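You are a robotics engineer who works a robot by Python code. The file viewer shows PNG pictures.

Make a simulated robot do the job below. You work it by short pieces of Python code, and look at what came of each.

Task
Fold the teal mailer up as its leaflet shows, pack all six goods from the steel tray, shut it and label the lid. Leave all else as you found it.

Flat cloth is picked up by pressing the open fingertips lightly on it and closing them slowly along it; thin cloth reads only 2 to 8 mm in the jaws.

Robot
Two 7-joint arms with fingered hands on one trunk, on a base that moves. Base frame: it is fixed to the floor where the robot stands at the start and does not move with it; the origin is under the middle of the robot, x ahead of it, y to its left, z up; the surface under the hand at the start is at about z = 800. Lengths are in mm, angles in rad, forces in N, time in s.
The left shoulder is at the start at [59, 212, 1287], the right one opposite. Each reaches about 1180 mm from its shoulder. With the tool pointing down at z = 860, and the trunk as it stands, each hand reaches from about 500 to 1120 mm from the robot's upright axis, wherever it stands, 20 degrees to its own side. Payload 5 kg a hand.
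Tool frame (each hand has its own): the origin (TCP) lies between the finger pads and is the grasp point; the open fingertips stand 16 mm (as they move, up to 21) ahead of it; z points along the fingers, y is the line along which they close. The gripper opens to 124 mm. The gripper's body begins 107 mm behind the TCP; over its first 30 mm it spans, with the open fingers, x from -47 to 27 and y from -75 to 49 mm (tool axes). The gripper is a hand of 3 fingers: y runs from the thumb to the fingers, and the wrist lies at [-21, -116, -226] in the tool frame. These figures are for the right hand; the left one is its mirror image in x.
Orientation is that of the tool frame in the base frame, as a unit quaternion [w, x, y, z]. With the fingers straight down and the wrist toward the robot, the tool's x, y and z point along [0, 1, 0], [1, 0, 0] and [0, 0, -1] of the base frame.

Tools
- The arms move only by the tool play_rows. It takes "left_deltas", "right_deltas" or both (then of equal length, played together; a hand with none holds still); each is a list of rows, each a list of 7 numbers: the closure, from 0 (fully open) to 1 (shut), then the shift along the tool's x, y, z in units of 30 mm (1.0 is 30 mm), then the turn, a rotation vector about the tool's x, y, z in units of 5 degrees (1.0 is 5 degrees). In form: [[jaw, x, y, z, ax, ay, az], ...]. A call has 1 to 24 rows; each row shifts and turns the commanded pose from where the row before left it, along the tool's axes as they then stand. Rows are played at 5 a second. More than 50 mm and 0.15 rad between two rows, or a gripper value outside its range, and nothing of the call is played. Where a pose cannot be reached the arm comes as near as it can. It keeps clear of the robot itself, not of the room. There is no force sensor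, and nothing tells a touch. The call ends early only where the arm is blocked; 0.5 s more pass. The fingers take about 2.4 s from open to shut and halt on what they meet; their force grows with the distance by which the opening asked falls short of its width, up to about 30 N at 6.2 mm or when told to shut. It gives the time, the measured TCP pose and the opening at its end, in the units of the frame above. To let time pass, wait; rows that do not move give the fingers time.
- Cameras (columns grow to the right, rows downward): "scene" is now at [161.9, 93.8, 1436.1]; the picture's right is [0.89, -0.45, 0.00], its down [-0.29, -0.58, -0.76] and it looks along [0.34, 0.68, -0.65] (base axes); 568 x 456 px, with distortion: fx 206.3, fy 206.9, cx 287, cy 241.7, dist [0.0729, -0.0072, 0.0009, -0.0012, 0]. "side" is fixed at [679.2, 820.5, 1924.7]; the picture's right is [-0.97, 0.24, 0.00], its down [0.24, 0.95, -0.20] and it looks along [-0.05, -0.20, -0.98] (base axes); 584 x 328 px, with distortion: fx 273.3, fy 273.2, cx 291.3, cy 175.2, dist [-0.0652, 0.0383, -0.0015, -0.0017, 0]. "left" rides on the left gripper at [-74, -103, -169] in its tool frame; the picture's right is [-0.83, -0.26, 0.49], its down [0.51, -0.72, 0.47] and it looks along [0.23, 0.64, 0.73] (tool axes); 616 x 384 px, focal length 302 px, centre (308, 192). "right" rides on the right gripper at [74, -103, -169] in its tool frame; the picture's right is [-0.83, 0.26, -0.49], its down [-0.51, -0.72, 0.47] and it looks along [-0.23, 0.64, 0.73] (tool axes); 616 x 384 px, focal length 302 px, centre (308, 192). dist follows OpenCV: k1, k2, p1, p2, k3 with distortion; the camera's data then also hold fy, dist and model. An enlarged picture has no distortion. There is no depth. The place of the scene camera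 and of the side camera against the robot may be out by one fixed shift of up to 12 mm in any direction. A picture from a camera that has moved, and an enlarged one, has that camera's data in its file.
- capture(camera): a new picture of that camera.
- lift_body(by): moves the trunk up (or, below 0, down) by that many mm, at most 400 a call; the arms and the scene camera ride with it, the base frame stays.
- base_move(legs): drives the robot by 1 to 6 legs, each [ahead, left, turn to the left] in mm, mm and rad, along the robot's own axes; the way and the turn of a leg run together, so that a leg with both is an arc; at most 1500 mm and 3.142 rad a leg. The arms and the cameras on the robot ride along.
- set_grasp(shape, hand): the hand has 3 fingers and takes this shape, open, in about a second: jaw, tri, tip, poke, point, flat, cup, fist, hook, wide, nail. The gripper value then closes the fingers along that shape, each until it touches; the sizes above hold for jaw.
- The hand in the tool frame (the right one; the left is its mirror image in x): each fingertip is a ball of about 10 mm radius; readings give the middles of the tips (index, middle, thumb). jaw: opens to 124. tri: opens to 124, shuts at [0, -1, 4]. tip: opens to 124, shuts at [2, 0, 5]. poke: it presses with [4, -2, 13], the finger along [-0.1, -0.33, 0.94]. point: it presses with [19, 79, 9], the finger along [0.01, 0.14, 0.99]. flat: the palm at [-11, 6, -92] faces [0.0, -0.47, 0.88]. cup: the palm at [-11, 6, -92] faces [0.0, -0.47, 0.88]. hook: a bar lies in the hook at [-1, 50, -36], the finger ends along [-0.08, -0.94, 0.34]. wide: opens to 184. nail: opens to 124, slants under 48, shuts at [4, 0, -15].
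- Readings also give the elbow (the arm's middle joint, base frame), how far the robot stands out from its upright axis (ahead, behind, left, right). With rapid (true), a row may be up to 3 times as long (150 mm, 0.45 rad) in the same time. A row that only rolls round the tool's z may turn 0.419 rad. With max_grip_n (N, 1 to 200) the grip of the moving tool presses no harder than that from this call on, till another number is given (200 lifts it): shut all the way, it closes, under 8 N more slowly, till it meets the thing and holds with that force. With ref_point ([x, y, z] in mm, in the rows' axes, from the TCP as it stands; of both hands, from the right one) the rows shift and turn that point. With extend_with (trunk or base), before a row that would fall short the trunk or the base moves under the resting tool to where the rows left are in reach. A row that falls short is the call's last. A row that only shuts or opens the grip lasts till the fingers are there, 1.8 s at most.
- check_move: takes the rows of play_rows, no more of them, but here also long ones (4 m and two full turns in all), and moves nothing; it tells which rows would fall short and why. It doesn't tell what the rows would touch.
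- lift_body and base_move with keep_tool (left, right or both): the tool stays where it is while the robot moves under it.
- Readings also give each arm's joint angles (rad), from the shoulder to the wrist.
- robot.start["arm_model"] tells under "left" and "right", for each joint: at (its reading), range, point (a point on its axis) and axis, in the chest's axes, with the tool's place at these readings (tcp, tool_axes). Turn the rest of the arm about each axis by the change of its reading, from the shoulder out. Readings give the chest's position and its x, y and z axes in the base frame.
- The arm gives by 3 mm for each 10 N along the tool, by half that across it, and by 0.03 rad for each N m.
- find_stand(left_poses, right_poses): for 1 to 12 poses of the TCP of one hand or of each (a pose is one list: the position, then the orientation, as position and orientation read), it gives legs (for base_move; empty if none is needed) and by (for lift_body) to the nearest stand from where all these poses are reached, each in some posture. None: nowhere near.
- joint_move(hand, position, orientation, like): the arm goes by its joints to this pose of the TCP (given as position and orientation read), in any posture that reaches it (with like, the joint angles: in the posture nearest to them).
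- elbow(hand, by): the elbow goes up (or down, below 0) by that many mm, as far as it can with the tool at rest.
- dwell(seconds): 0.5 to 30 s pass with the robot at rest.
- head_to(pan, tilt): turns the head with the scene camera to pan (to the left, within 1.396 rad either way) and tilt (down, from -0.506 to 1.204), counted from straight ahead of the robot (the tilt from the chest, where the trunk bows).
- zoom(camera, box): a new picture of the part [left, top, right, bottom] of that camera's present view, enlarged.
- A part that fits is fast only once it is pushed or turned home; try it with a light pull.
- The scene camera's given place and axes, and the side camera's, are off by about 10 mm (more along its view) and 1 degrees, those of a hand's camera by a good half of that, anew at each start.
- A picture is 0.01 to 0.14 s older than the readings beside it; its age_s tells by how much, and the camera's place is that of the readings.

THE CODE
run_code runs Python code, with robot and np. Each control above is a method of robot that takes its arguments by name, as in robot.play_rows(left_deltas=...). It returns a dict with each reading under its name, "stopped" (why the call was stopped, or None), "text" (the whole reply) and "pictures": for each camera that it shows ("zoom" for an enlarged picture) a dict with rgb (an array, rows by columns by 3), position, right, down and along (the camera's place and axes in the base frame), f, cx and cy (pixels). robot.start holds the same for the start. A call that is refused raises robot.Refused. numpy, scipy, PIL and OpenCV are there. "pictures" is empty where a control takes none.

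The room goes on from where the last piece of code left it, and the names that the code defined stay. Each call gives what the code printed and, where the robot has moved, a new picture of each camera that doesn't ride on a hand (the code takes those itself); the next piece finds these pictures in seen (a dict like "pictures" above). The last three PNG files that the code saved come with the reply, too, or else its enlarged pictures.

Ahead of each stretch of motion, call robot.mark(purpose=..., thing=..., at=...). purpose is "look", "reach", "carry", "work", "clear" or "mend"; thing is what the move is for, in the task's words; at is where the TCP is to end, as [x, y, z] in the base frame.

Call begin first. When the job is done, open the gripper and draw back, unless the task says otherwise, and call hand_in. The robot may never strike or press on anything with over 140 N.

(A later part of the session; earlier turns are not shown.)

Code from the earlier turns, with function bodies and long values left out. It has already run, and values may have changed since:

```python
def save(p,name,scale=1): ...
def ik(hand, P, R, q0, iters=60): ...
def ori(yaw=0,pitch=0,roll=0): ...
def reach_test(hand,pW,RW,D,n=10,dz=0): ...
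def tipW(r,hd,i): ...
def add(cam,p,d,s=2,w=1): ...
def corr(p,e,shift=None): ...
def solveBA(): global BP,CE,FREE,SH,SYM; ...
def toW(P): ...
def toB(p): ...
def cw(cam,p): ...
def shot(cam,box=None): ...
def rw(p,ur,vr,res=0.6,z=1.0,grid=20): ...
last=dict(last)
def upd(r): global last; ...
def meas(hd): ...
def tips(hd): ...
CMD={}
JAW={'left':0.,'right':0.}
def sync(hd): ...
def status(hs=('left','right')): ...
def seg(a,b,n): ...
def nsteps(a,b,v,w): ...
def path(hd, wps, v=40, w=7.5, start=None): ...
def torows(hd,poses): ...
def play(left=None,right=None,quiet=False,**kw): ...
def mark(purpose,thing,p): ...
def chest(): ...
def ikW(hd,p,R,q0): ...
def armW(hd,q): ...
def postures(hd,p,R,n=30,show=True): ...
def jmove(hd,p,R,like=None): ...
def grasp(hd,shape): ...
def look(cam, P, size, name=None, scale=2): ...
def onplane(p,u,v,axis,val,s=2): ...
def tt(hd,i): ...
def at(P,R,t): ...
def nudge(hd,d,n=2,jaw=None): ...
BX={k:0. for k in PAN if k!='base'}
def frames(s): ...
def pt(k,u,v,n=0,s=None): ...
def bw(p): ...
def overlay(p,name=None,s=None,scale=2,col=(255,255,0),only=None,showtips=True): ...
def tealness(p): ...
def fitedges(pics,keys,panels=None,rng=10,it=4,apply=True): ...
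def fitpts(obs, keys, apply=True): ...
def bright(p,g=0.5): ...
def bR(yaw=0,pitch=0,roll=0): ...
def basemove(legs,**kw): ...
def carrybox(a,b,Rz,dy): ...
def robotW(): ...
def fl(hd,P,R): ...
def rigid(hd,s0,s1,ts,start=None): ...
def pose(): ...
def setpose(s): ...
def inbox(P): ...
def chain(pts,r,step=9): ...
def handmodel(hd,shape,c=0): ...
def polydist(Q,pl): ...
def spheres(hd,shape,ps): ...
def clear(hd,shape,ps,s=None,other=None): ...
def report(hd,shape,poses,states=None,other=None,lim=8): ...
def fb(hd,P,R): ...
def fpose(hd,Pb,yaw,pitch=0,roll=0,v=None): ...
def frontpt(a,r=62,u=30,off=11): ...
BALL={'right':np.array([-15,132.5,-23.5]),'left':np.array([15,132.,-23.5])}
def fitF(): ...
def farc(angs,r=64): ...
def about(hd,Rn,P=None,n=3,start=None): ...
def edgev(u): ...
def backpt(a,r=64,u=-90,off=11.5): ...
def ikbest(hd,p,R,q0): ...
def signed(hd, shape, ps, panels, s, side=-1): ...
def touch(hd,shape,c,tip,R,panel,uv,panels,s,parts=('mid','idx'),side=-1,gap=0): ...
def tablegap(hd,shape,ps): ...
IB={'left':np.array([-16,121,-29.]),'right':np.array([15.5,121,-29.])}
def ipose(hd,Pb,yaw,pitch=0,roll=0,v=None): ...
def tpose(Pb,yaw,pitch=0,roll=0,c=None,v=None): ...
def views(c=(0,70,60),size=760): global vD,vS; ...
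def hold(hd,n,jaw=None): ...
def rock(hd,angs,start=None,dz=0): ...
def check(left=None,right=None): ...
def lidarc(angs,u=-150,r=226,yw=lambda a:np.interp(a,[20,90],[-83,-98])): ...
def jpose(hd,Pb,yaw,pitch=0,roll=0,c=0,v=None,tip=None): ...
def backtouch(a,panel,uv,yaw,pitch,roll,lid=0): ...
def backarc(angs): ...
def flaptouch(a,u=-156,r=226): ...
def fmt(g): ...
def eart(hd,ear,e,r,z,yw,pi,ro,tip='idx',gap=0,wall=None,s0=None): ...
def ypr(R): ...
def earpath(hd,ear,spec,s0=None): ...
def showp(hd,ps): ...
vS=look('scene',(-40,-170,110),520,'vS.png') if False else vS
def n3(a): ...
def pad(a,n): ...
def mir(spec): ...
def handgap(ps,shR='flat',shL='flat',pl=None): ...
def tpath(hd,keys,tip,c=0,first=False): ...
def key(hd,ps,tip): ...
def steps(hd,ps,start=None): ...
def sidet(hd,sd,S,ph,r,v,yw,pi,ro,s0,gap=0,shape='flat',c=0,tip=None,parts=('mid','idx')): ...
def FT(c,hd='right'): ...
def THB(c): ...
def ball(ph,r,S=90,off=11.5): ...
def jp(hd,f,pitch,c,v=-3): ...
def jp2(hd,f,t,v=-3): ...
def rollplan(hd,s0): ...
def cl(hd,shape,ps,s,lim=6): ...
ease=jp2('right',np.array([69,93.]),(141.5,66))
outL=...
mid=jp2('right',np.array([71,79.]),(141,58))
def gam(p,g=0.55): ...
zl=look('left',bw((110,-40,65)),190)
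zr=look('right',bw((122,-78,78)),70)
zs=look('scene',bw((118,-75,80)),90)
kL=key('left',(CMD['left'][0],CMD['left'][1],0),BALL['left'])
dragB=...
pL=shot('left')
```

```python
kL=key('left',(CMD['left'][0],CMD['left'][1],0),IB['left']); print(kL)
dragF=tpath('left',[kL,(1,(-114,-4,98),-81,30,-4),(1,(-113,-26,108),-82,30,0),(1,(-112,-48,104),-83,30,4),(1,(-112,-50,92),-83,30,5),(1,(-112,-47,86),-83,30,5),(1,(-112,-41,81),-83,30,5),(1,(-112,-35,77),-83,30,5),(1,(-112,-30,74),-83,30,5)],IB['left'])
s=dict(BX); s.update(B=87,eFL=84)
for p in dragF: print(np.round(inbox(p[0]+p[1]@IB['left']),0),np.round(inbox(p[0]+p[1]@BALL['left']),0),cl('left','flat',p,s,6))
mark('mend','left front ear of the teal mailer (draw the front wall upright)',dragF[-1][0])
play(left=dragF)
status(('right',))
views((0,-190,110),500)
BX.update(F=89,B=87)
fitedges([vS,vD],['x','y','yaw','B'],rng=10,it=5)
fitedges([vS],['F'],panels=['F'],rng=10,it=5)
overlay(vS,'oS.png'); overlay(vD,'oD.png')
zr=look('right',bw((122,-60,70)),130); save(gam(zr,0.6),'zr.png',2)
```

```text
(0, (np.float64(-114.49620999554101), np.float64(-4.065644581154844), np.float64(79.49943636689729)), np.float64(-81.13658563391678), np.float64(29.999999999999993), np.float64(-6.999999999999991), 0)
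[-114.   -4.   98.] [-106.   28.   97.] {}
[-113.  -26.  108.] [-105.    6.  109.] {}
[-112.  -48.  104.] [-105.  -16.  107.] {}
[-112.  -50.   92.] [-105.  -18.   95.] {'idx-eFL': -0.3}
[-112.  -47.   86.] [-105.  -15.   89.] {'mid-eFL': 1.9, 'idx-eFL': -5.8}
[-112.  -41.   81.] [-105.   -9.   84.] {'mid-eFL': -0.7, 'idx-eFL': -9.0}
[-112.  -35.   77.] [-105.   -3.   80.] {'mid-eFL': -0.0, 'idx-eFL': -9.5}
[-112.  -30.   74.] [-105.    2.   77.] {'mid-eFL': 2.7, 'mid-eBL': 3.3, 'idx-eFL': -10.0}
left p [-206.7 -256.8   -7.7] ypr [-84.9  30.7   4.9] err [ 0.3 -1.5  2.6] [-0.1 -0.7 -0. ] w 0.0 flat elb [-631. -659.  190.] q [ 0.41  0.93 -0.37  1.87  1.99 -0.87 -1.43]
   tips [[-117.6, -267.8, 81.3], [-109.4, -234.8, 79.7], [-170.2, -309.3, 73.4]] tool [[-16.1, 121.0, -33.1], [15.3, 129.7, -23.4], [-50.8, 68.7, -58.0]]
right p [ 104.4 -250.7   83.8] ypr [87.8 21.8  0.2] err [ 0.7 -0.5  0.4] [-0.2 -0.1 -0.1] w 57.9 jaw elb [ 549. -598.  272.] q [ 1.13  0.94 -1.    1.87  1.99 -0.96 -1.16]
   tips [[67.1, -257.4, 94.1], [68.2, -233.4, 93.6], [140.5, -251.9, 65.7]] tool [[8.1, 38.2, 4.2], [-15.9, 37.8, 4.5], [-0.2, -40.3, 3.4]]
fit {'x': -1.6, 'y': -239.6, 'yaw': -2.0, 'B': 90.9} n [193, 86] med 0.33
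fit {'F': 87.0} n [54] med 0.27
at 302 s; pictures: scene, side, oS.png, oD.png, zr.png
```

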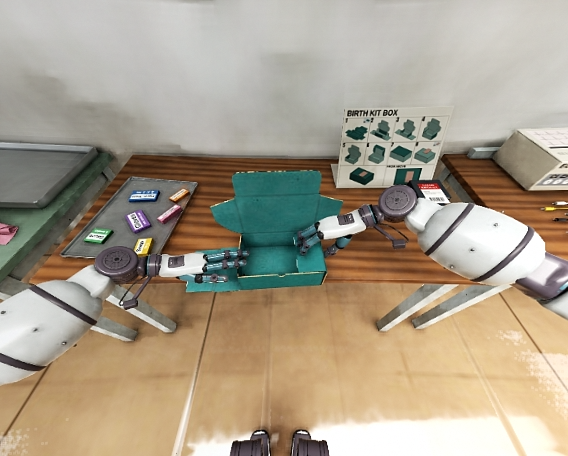

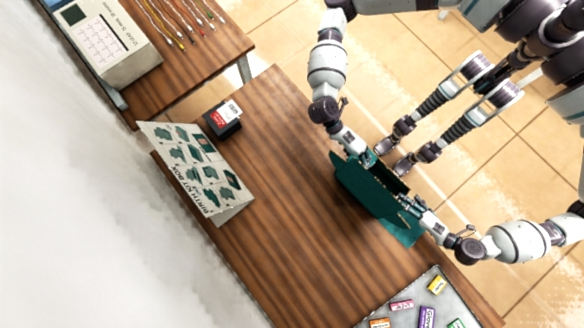

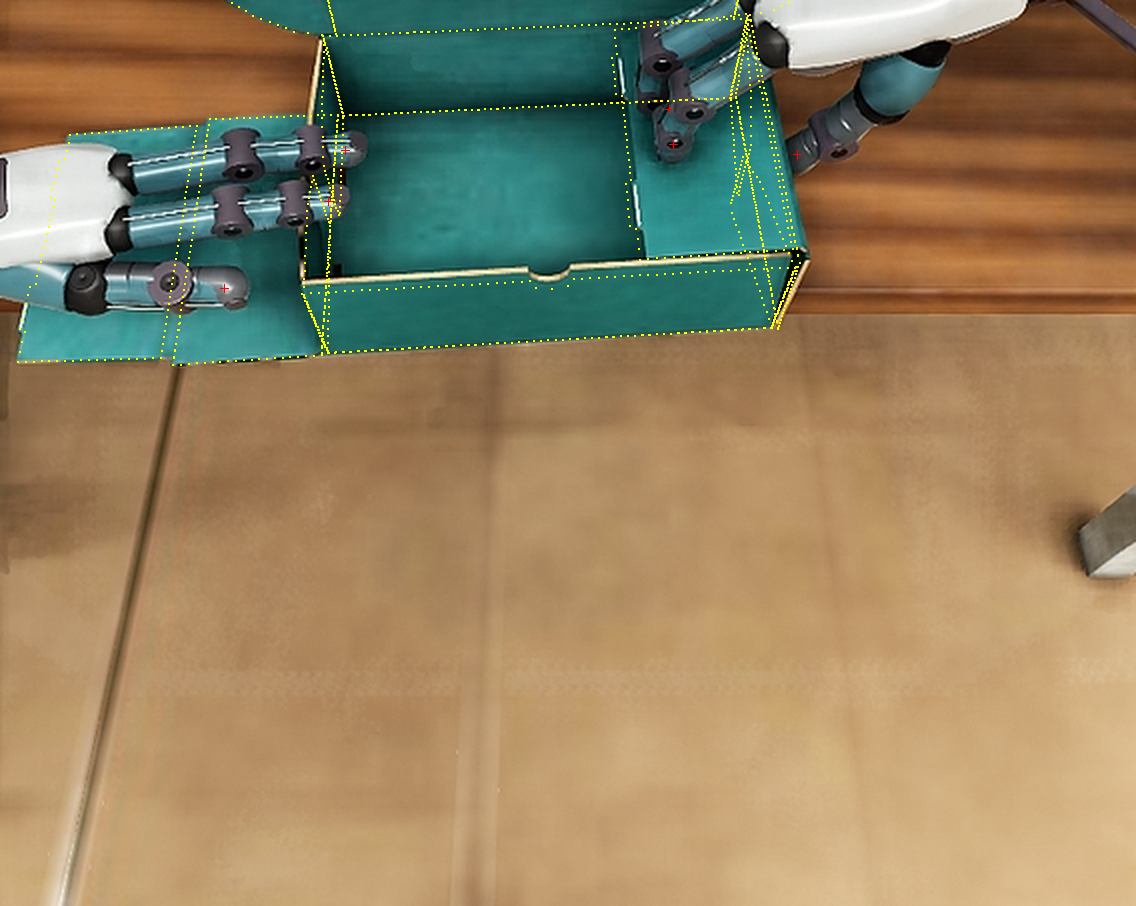

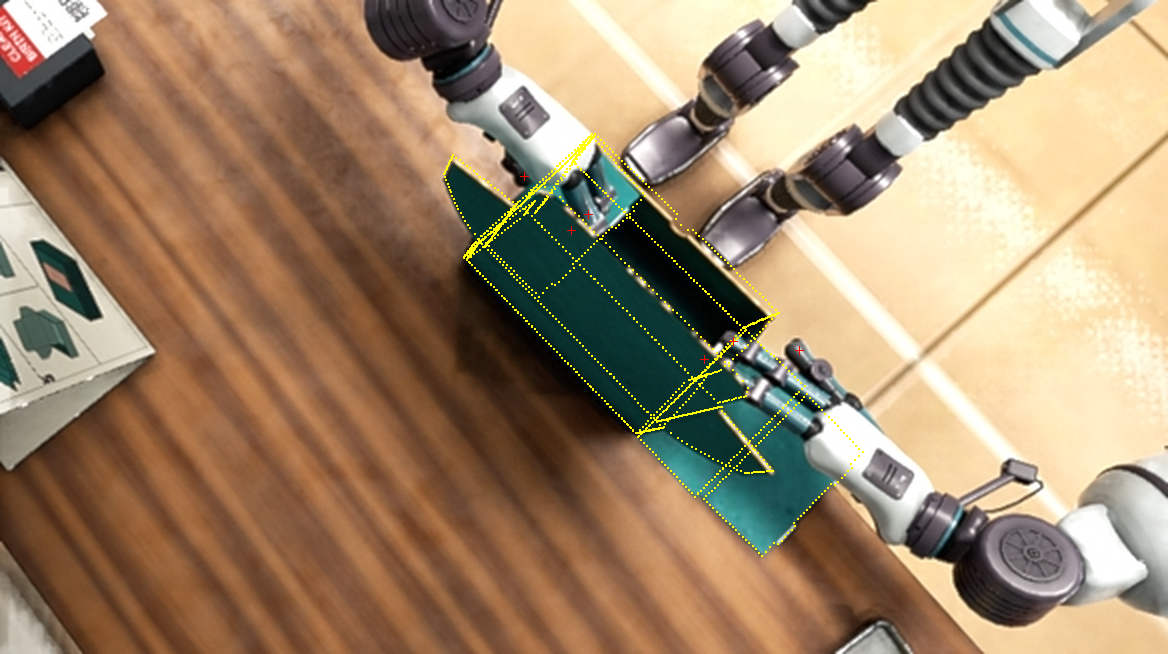

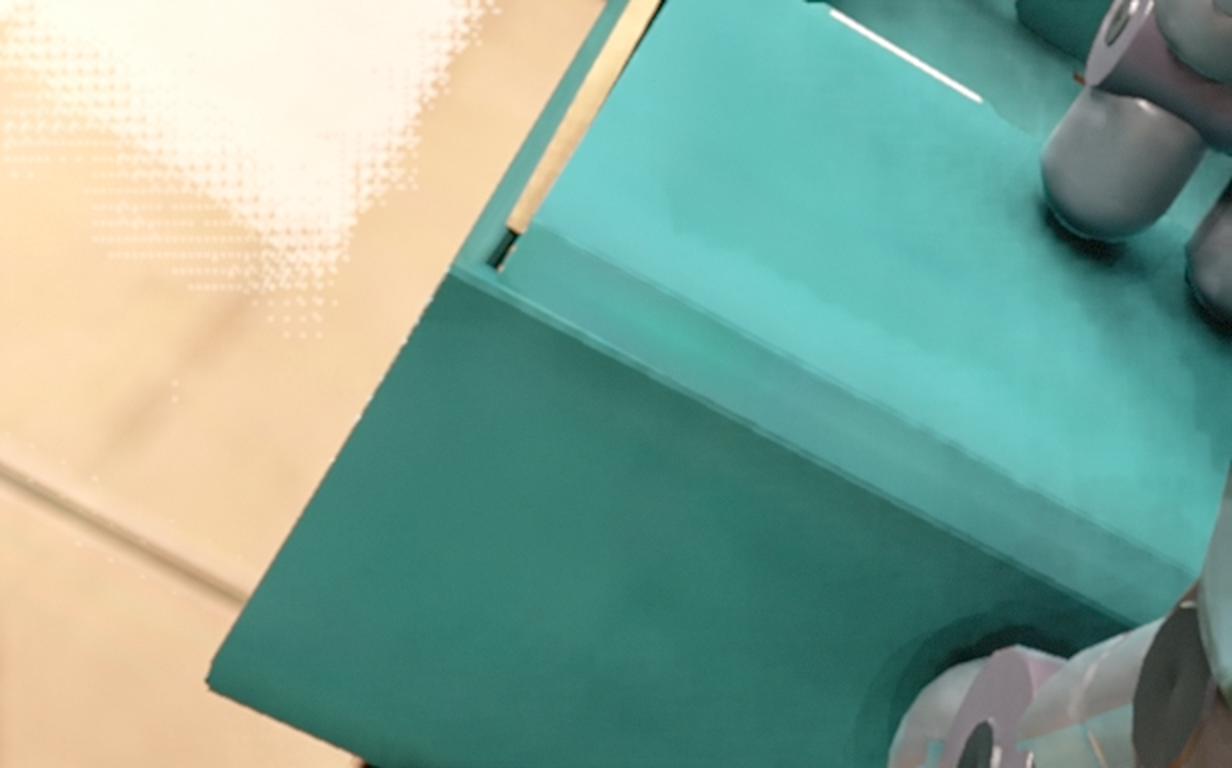

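```python
zs=look('scene',bw((85,-75,80)),120); save(gam(zs,0.8),'zs.png',2)
zd=look('side',bw((85,-75,80)),150); save(gam(zd,0.7),'zd.png',2)
zb=look('scene',bw((85,78,80)),130); save(gam(zb,0.7),'zb.png',2)
```

```text
at 302 s; pictures: zs.png, zd.png, zb.png
```

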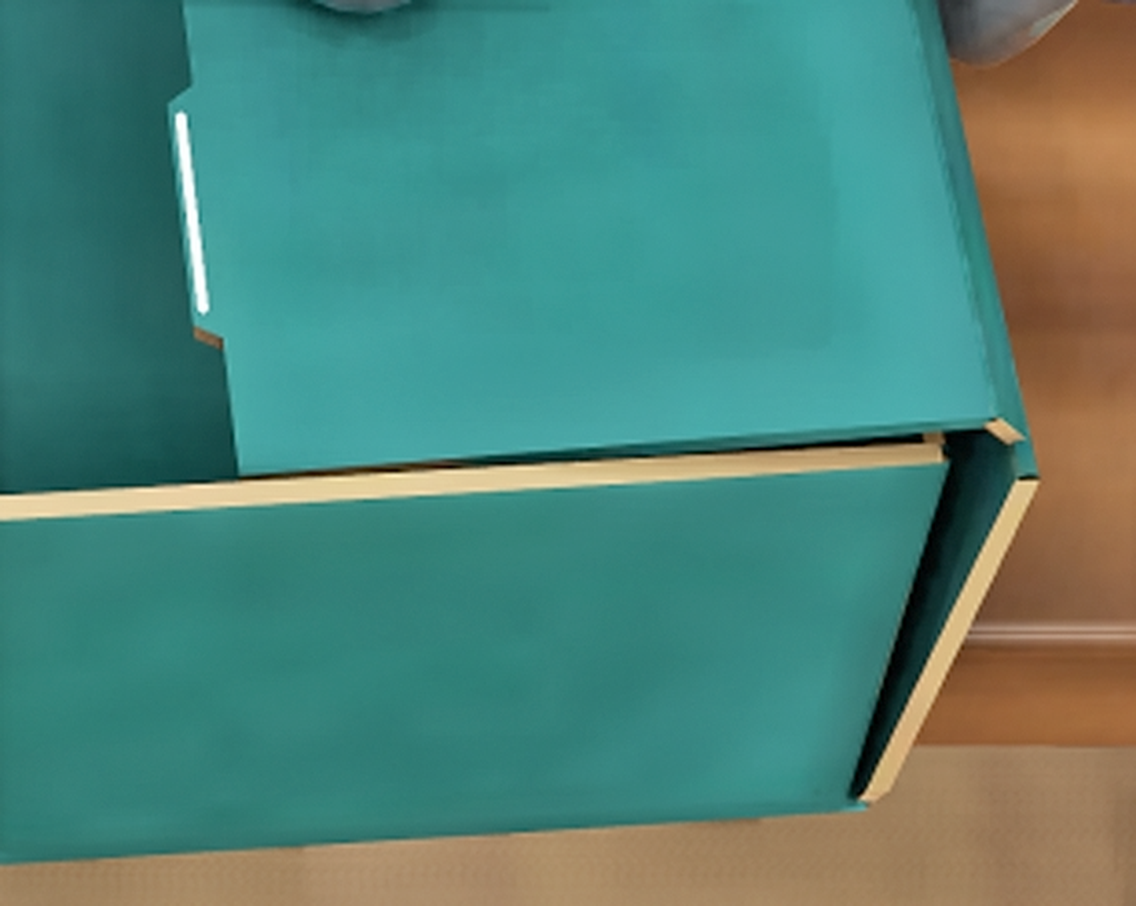

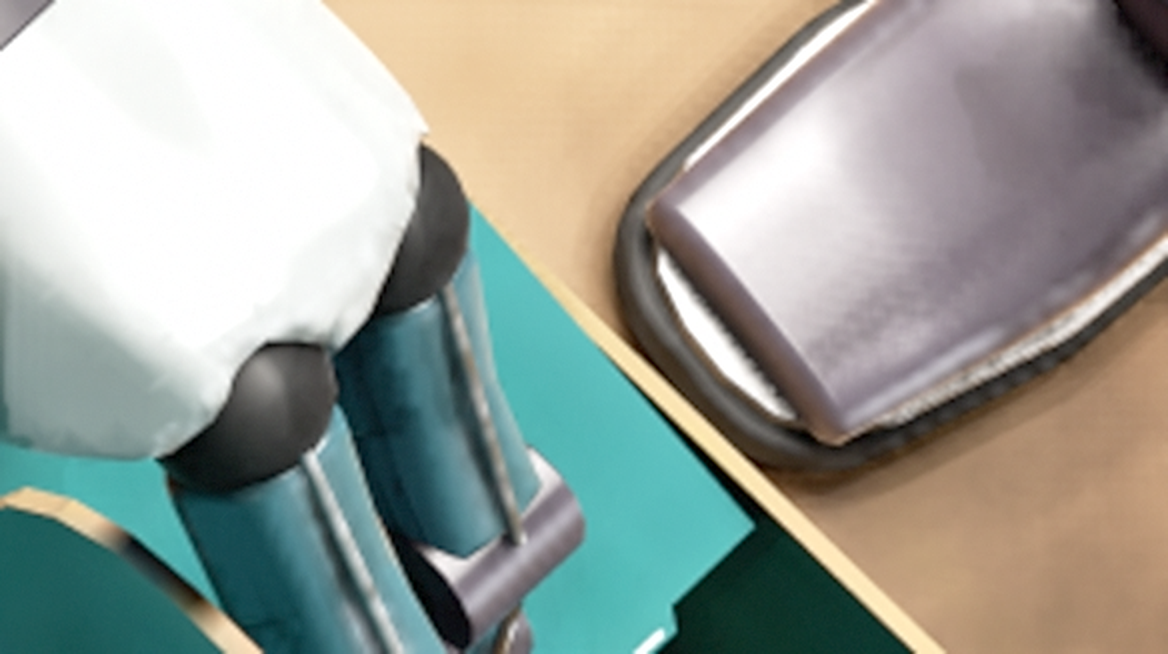

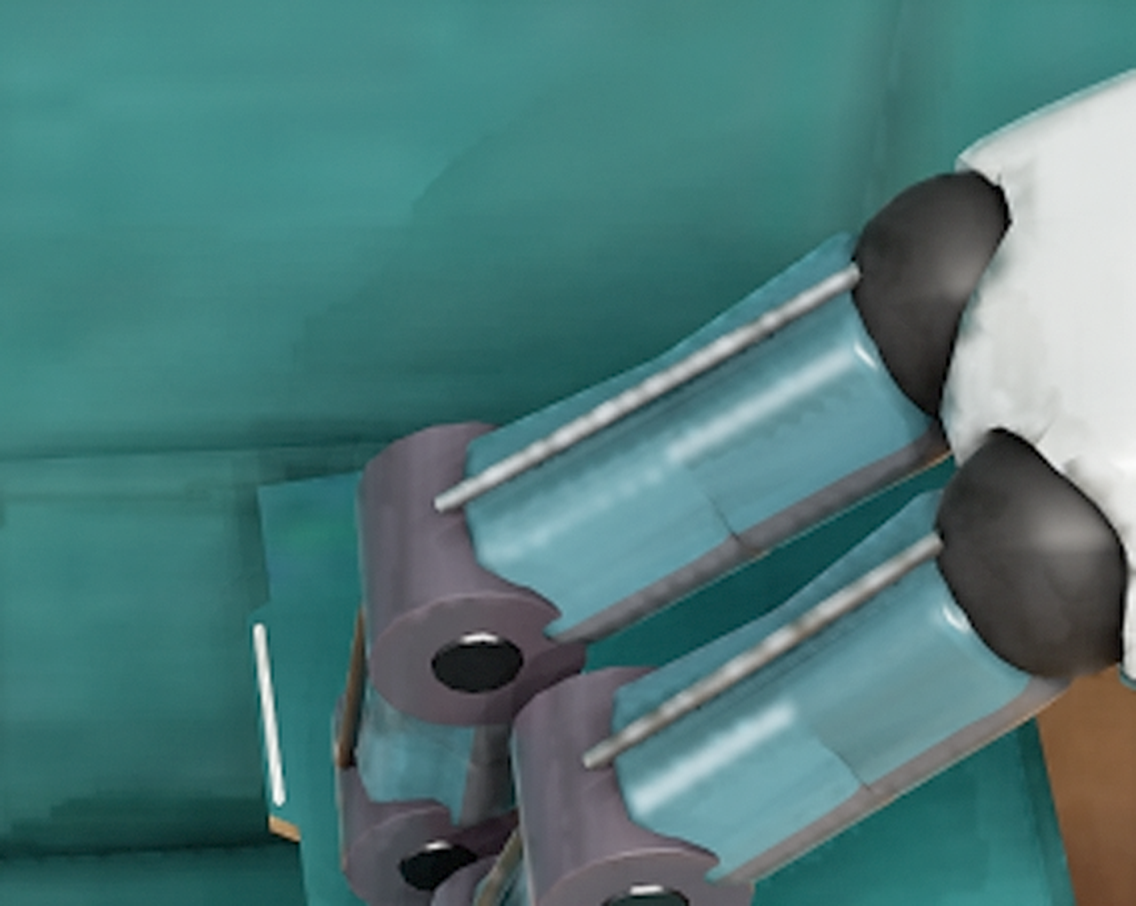

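```python
BX.update(F=91,B=90,x=-1.8)
kL=key('left',(CMD['left'][0],CMD['left'][1],0),IB['left'])
easeL=tpath('left',[kL,(2,(kL[1][0],kL[1][1]-3,kL[1][2]+7))+kL[2:5]],IB['left'])
def rollrest(hd,spec): return [jp2(hd,ball(ph,r),(tu,tz)) for ph,r,tz,tu in spec]
r2=rollrest('right',[(110,53,58,140),(122,52,52,139.5),(133,51,46,139.3)])
print([round(p[2],3) for p in r2],JAW)
mark('work','right inner wall of the teal mailer',r2[-1][0])
psR=hold('right',1)+r2
play(left=pad(easeL,len(psR)),right=n3(psR))
zs=look('scene',bw((70,-10,60)),280); save(gam(zs,0.8),'zs.png',2)
```

```text
[0.564, 0.603, 0.648] {'left': 0.0, 'right': 0.5398824694161395}
left p [-206.9 -258.9   -2.5] ypr [-84.9  30.2   4.9] err [ 0.2 -0.6  0.8] [-0.1 -0.3 -0. ] w 119.0 flat elb [-636. -653.  198.] q [ 0.41  0.95 -0.37  1.89  2.   -0.85 -1.42]
   tips [[-117.2, -270.4, 80.7], [-108.8, -236.9, 84.1], [-169.7, -311.4, 78.3]] tool [[-17.0, 118.2, -28.9], [15.3, 129.7, -23.4], [-50.8, 68.7, -58.0]]
right p [ 105.2 -251.    57.7] ypr [88.2 13.1  0.1] err [-1.1 -1.1  1.4] [-0.1 -0.1  0.3] w 40.3 jaw elb [ 545. -581.  281.] q [ 1.2   0.93 -1.09  1.88  1.83 -0.98 -1.03]
   tips [[77.0, -258.1, 59.8], [75.7, -234.7, 60.5], [129.6, -251.5, 48.7]] tool [[7.9, 27.7, 4.3], [-15.4, 29.8, 4.0], [-0.3, -25.8, 3.3]]
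at 304 s; pictures: scene, side, zs.png
```

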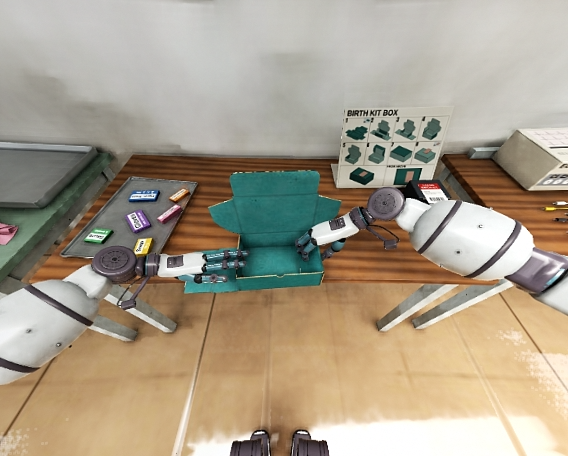

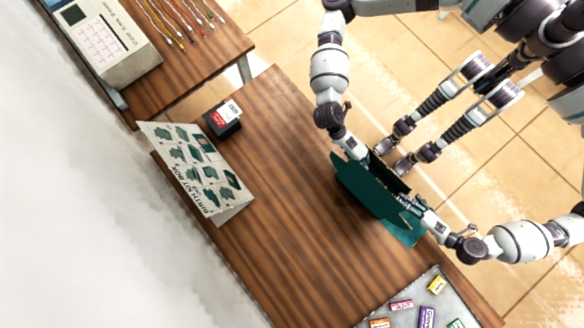

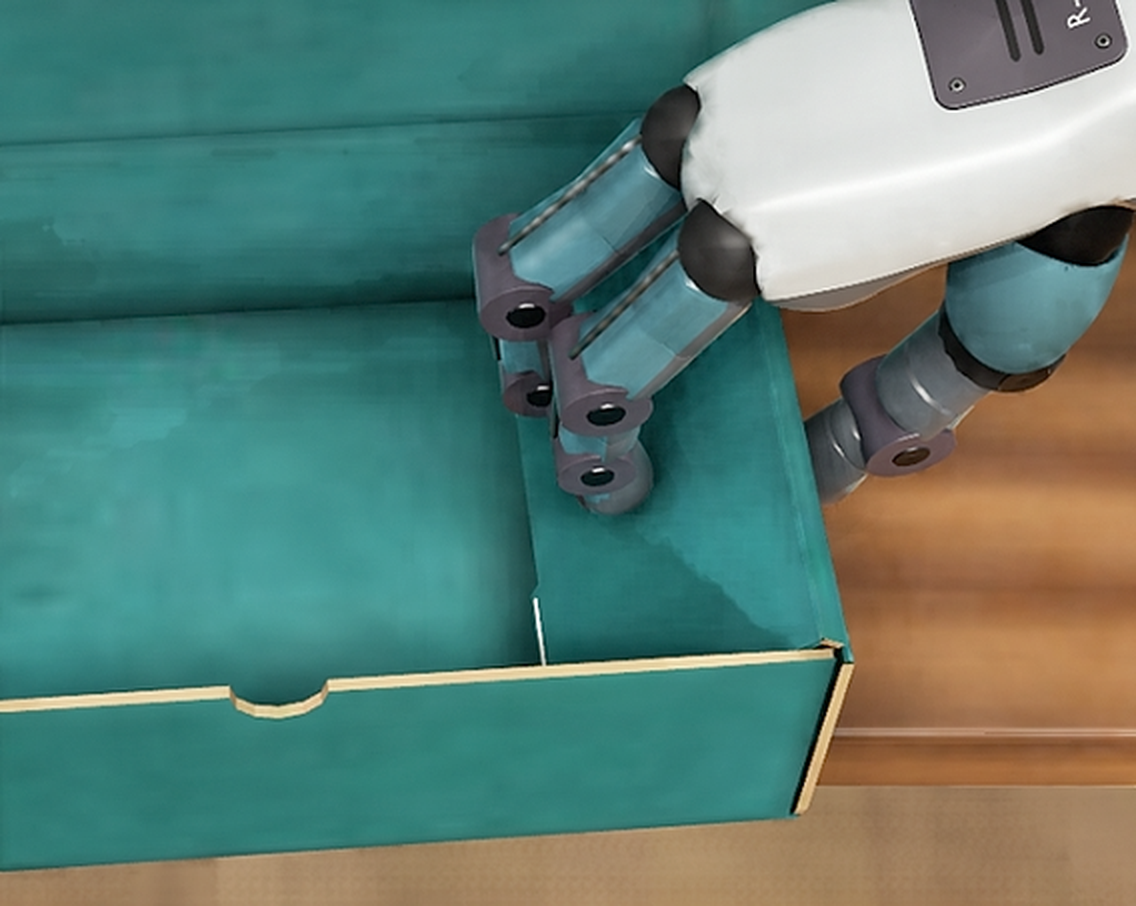

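```python
views((0,-190,110),560)
BX.update(SR=90,spR=67,IR=67,F=91,B=91)
fitedges([vS,vD],['x','y','yaw','B'],rng=10,it=5)
fitedges([vS],['x','y','yaw','B','F'],rng=8,it=5,apply=False)
overlay(vS,'oS.png')
pR=shot('right'); overlay(pR,'hR.png')
upd(robot.capture(camera='right')) if False else None
status(('right',))
```

```text
fit {'x': -7.2, 'y': -240.4, 'yaw': -1.6, 'B': 90.6} n [219, 87] med 0.35
fit {'x': -7.4, 'y': -240.4, 'yaw': -1.6, 'B': 90.4, 'F': 89.5} n [219] med 0.25
right p [ 105.2 -251.    57.7] ypr [88.2 13.1  0.1] err [-1.1 -1.1  1.4] [-0.1 -0.1  0.3] w 40.3 jaw elb [ 545. -581.  281.] q [ 1.2   0.93 -1.09  1.88  1.83 -0.98 -1.03]
   tips [[77.0, -258.1, 59.8], [75.7, -234.7, 60.5], [129.6, -251.5, 48.7]] tool [[7.9, 27.7, 4.3], [-15.4, 29.8, 4.0], [-0.3, -25.8, 3.3]]
at 304 s; pictures: oS.png, hR.png
```

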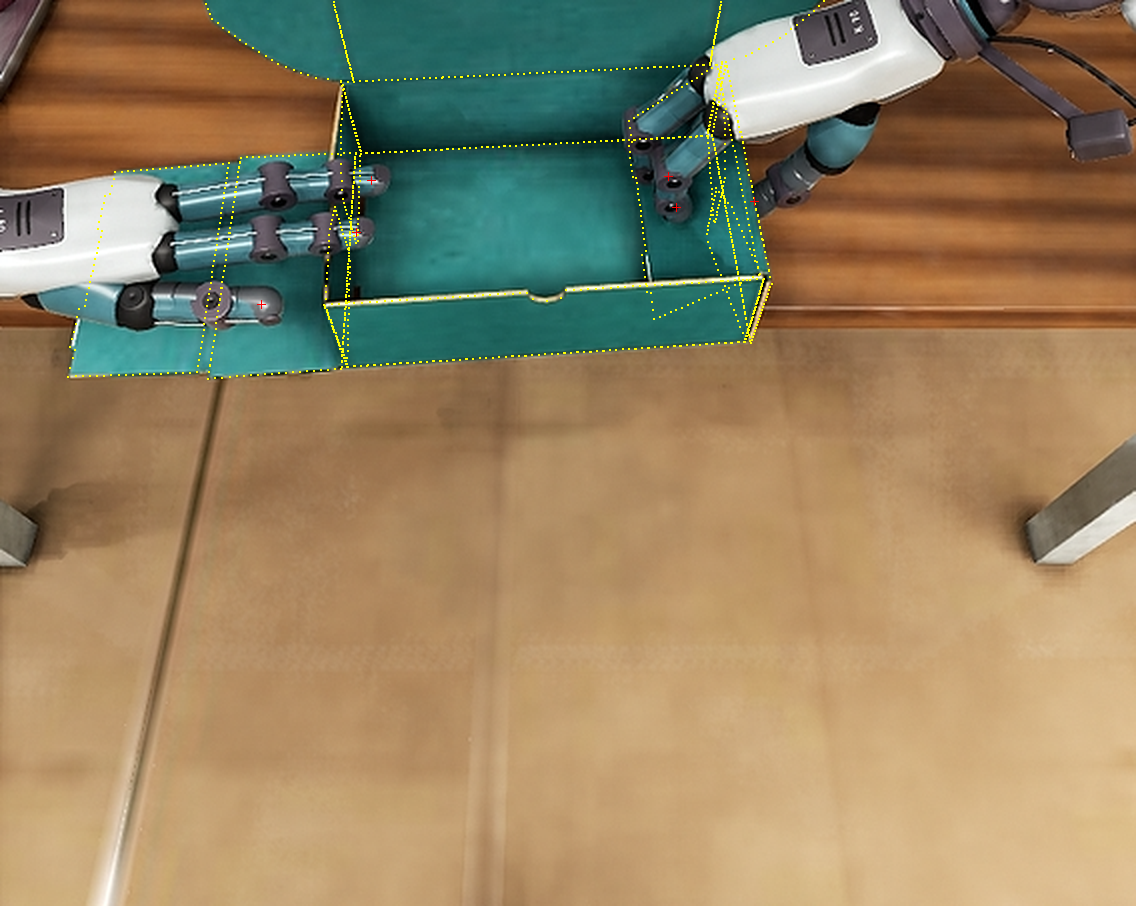

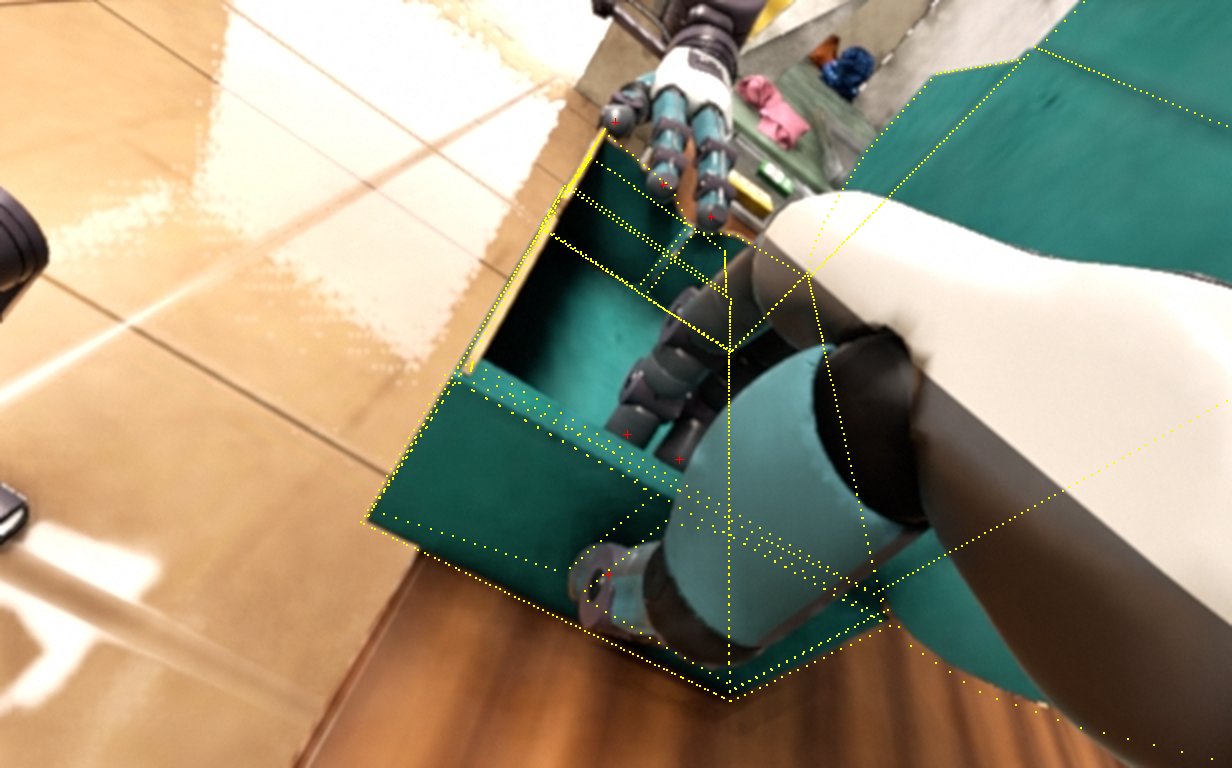

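```python
r3=rollrest('right',[(144,50,41,140),(154,50,37,140),(163,50,35,140),(171,50,33,140),(179,50,32,140)])
fin=[tpose((124.8,-6.5,35),90,2,0,0.98),tpose((124.8,-6.5,34),90,1,0,1.0),tpose((124.8,-6.5,32),90,0,0,1.0),tpose((124.8,-6.5,30),90,0,0,1.0)]
print([round(p[2],3) for p in r3])
play(right=n3(r3+fin))
zs=look('scene',bw((90,0,45)),240); save(gam(zs,0.7),'zs.png',2)
zl=look('left',bw((115,0,40)),200); save(gam(zl,0.5),'zl.png',2)
pR=shot('right'); save(gam(pR,0.7),'hR.png',2)
```

```text
[0.697, 0.751, 0.807, 0.86, 0.915]
right p [ 117.1 -250.    34.3] ypr [88.   0.1  0.1] err [-0.2  0.5  4.3] [-0.1  0.1 -0.3] w 18.0 jaw elb [ 537. -552.  291.] q [ 1.29  0.89 -1.2   1.89  1.6  -1.06 -0.84]
   tips [[103.2, -258.7, 31.1], [102.4, -234.6, 31.3], [129.0, -251.0, 32.9]] tool [[9.2, 13.6, 3.2], [-14.9, 15.2, 3.0], [0.6, -11.9, 1.4]]
at 306 s; pictures: scene, side, zs.png, zl.png, hR.png
```

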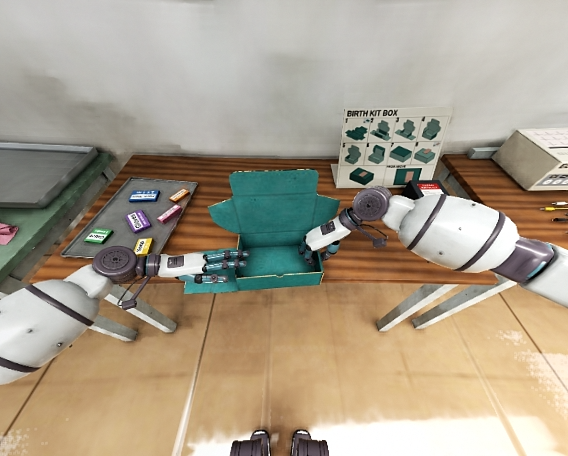

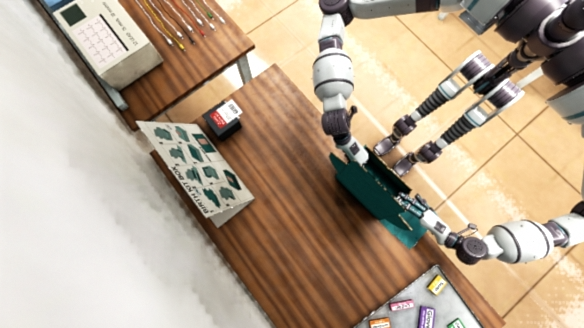

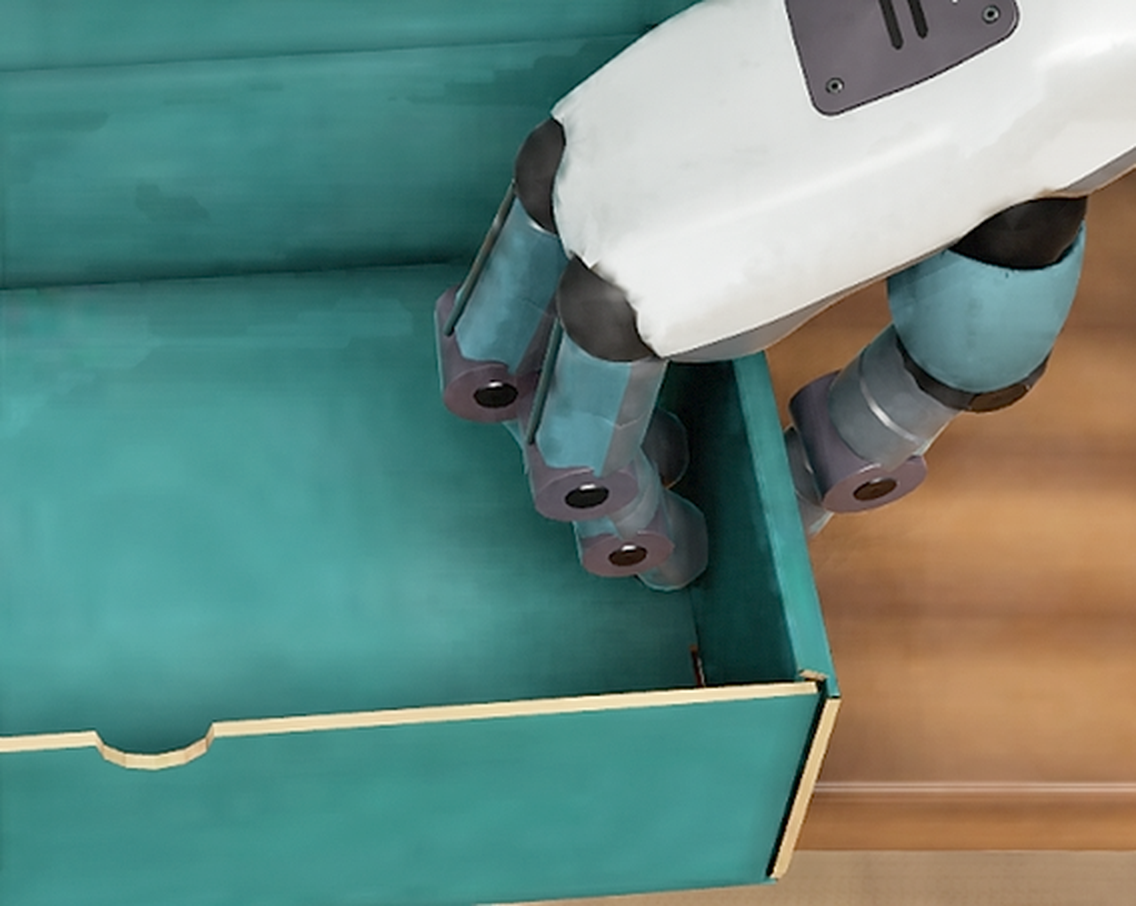

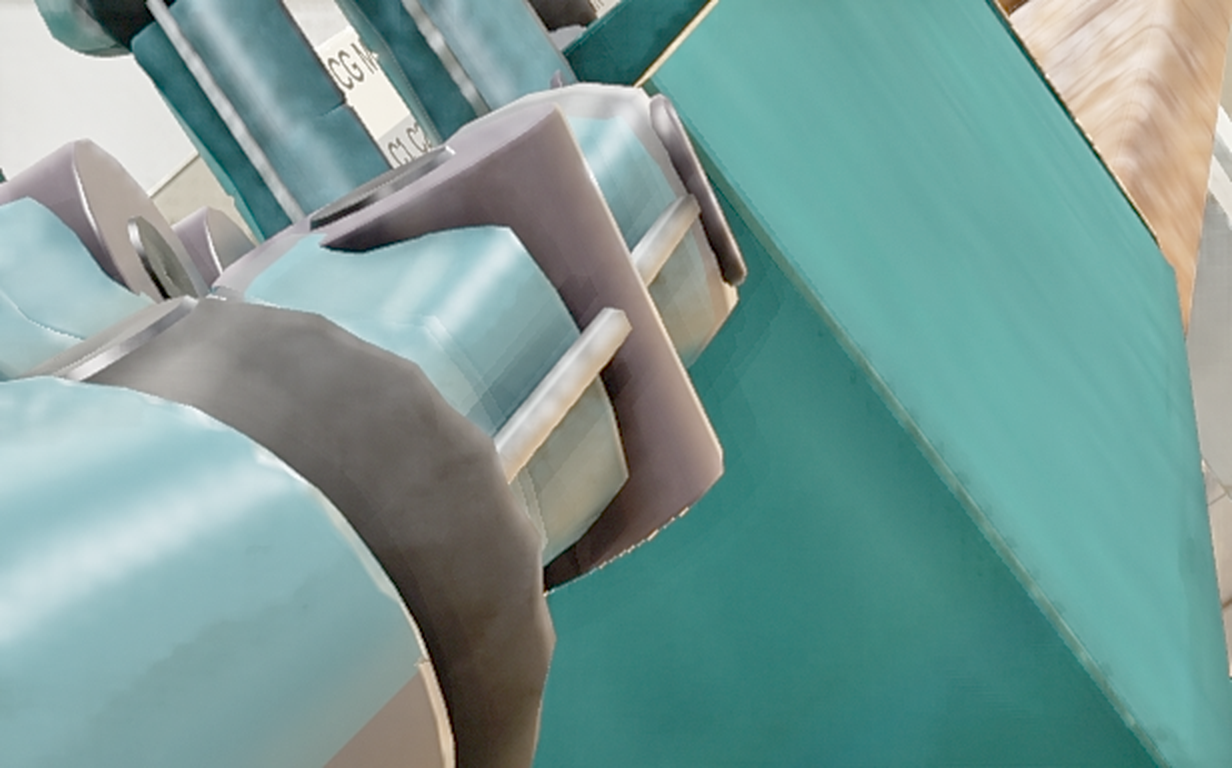

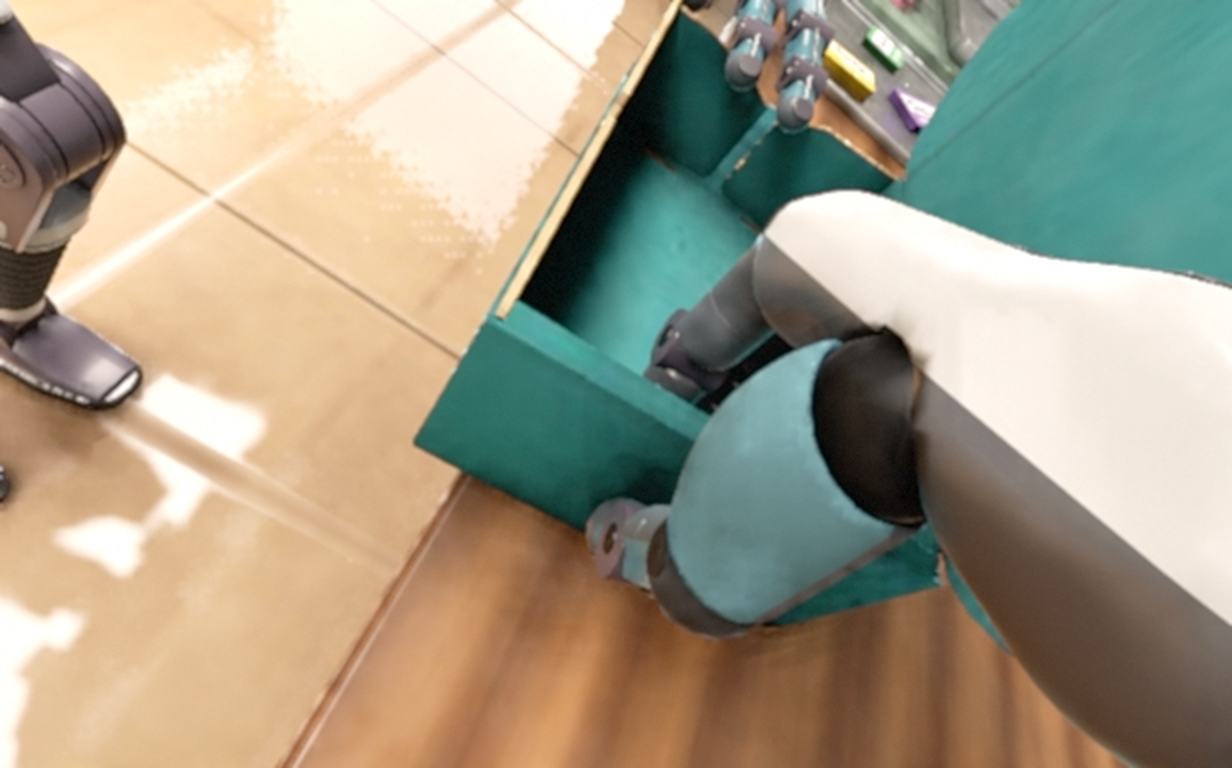

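```python
print([ (k,last[k]) for k in last if k not in ('text','pictures') and not k.startswith(('left','right','chest','trunk','stands','head','robot'))])
zs=look('scene',bw((120,-40,15)),70); save(gam(zs,0.5),'zs.png',2)
zr=look('right',bw((124,-76,78)),50); save(gam(zr,0.6),'zr.png',2)
zc=look('scene',bw((122,-76,80)),60); save(gam(zc,0.7),'zc.png',2)
```

```text
[('stopped', None), ('clock', 306.0)]
at 306 s; pictures: zs.png, zr.png, zc.png
```

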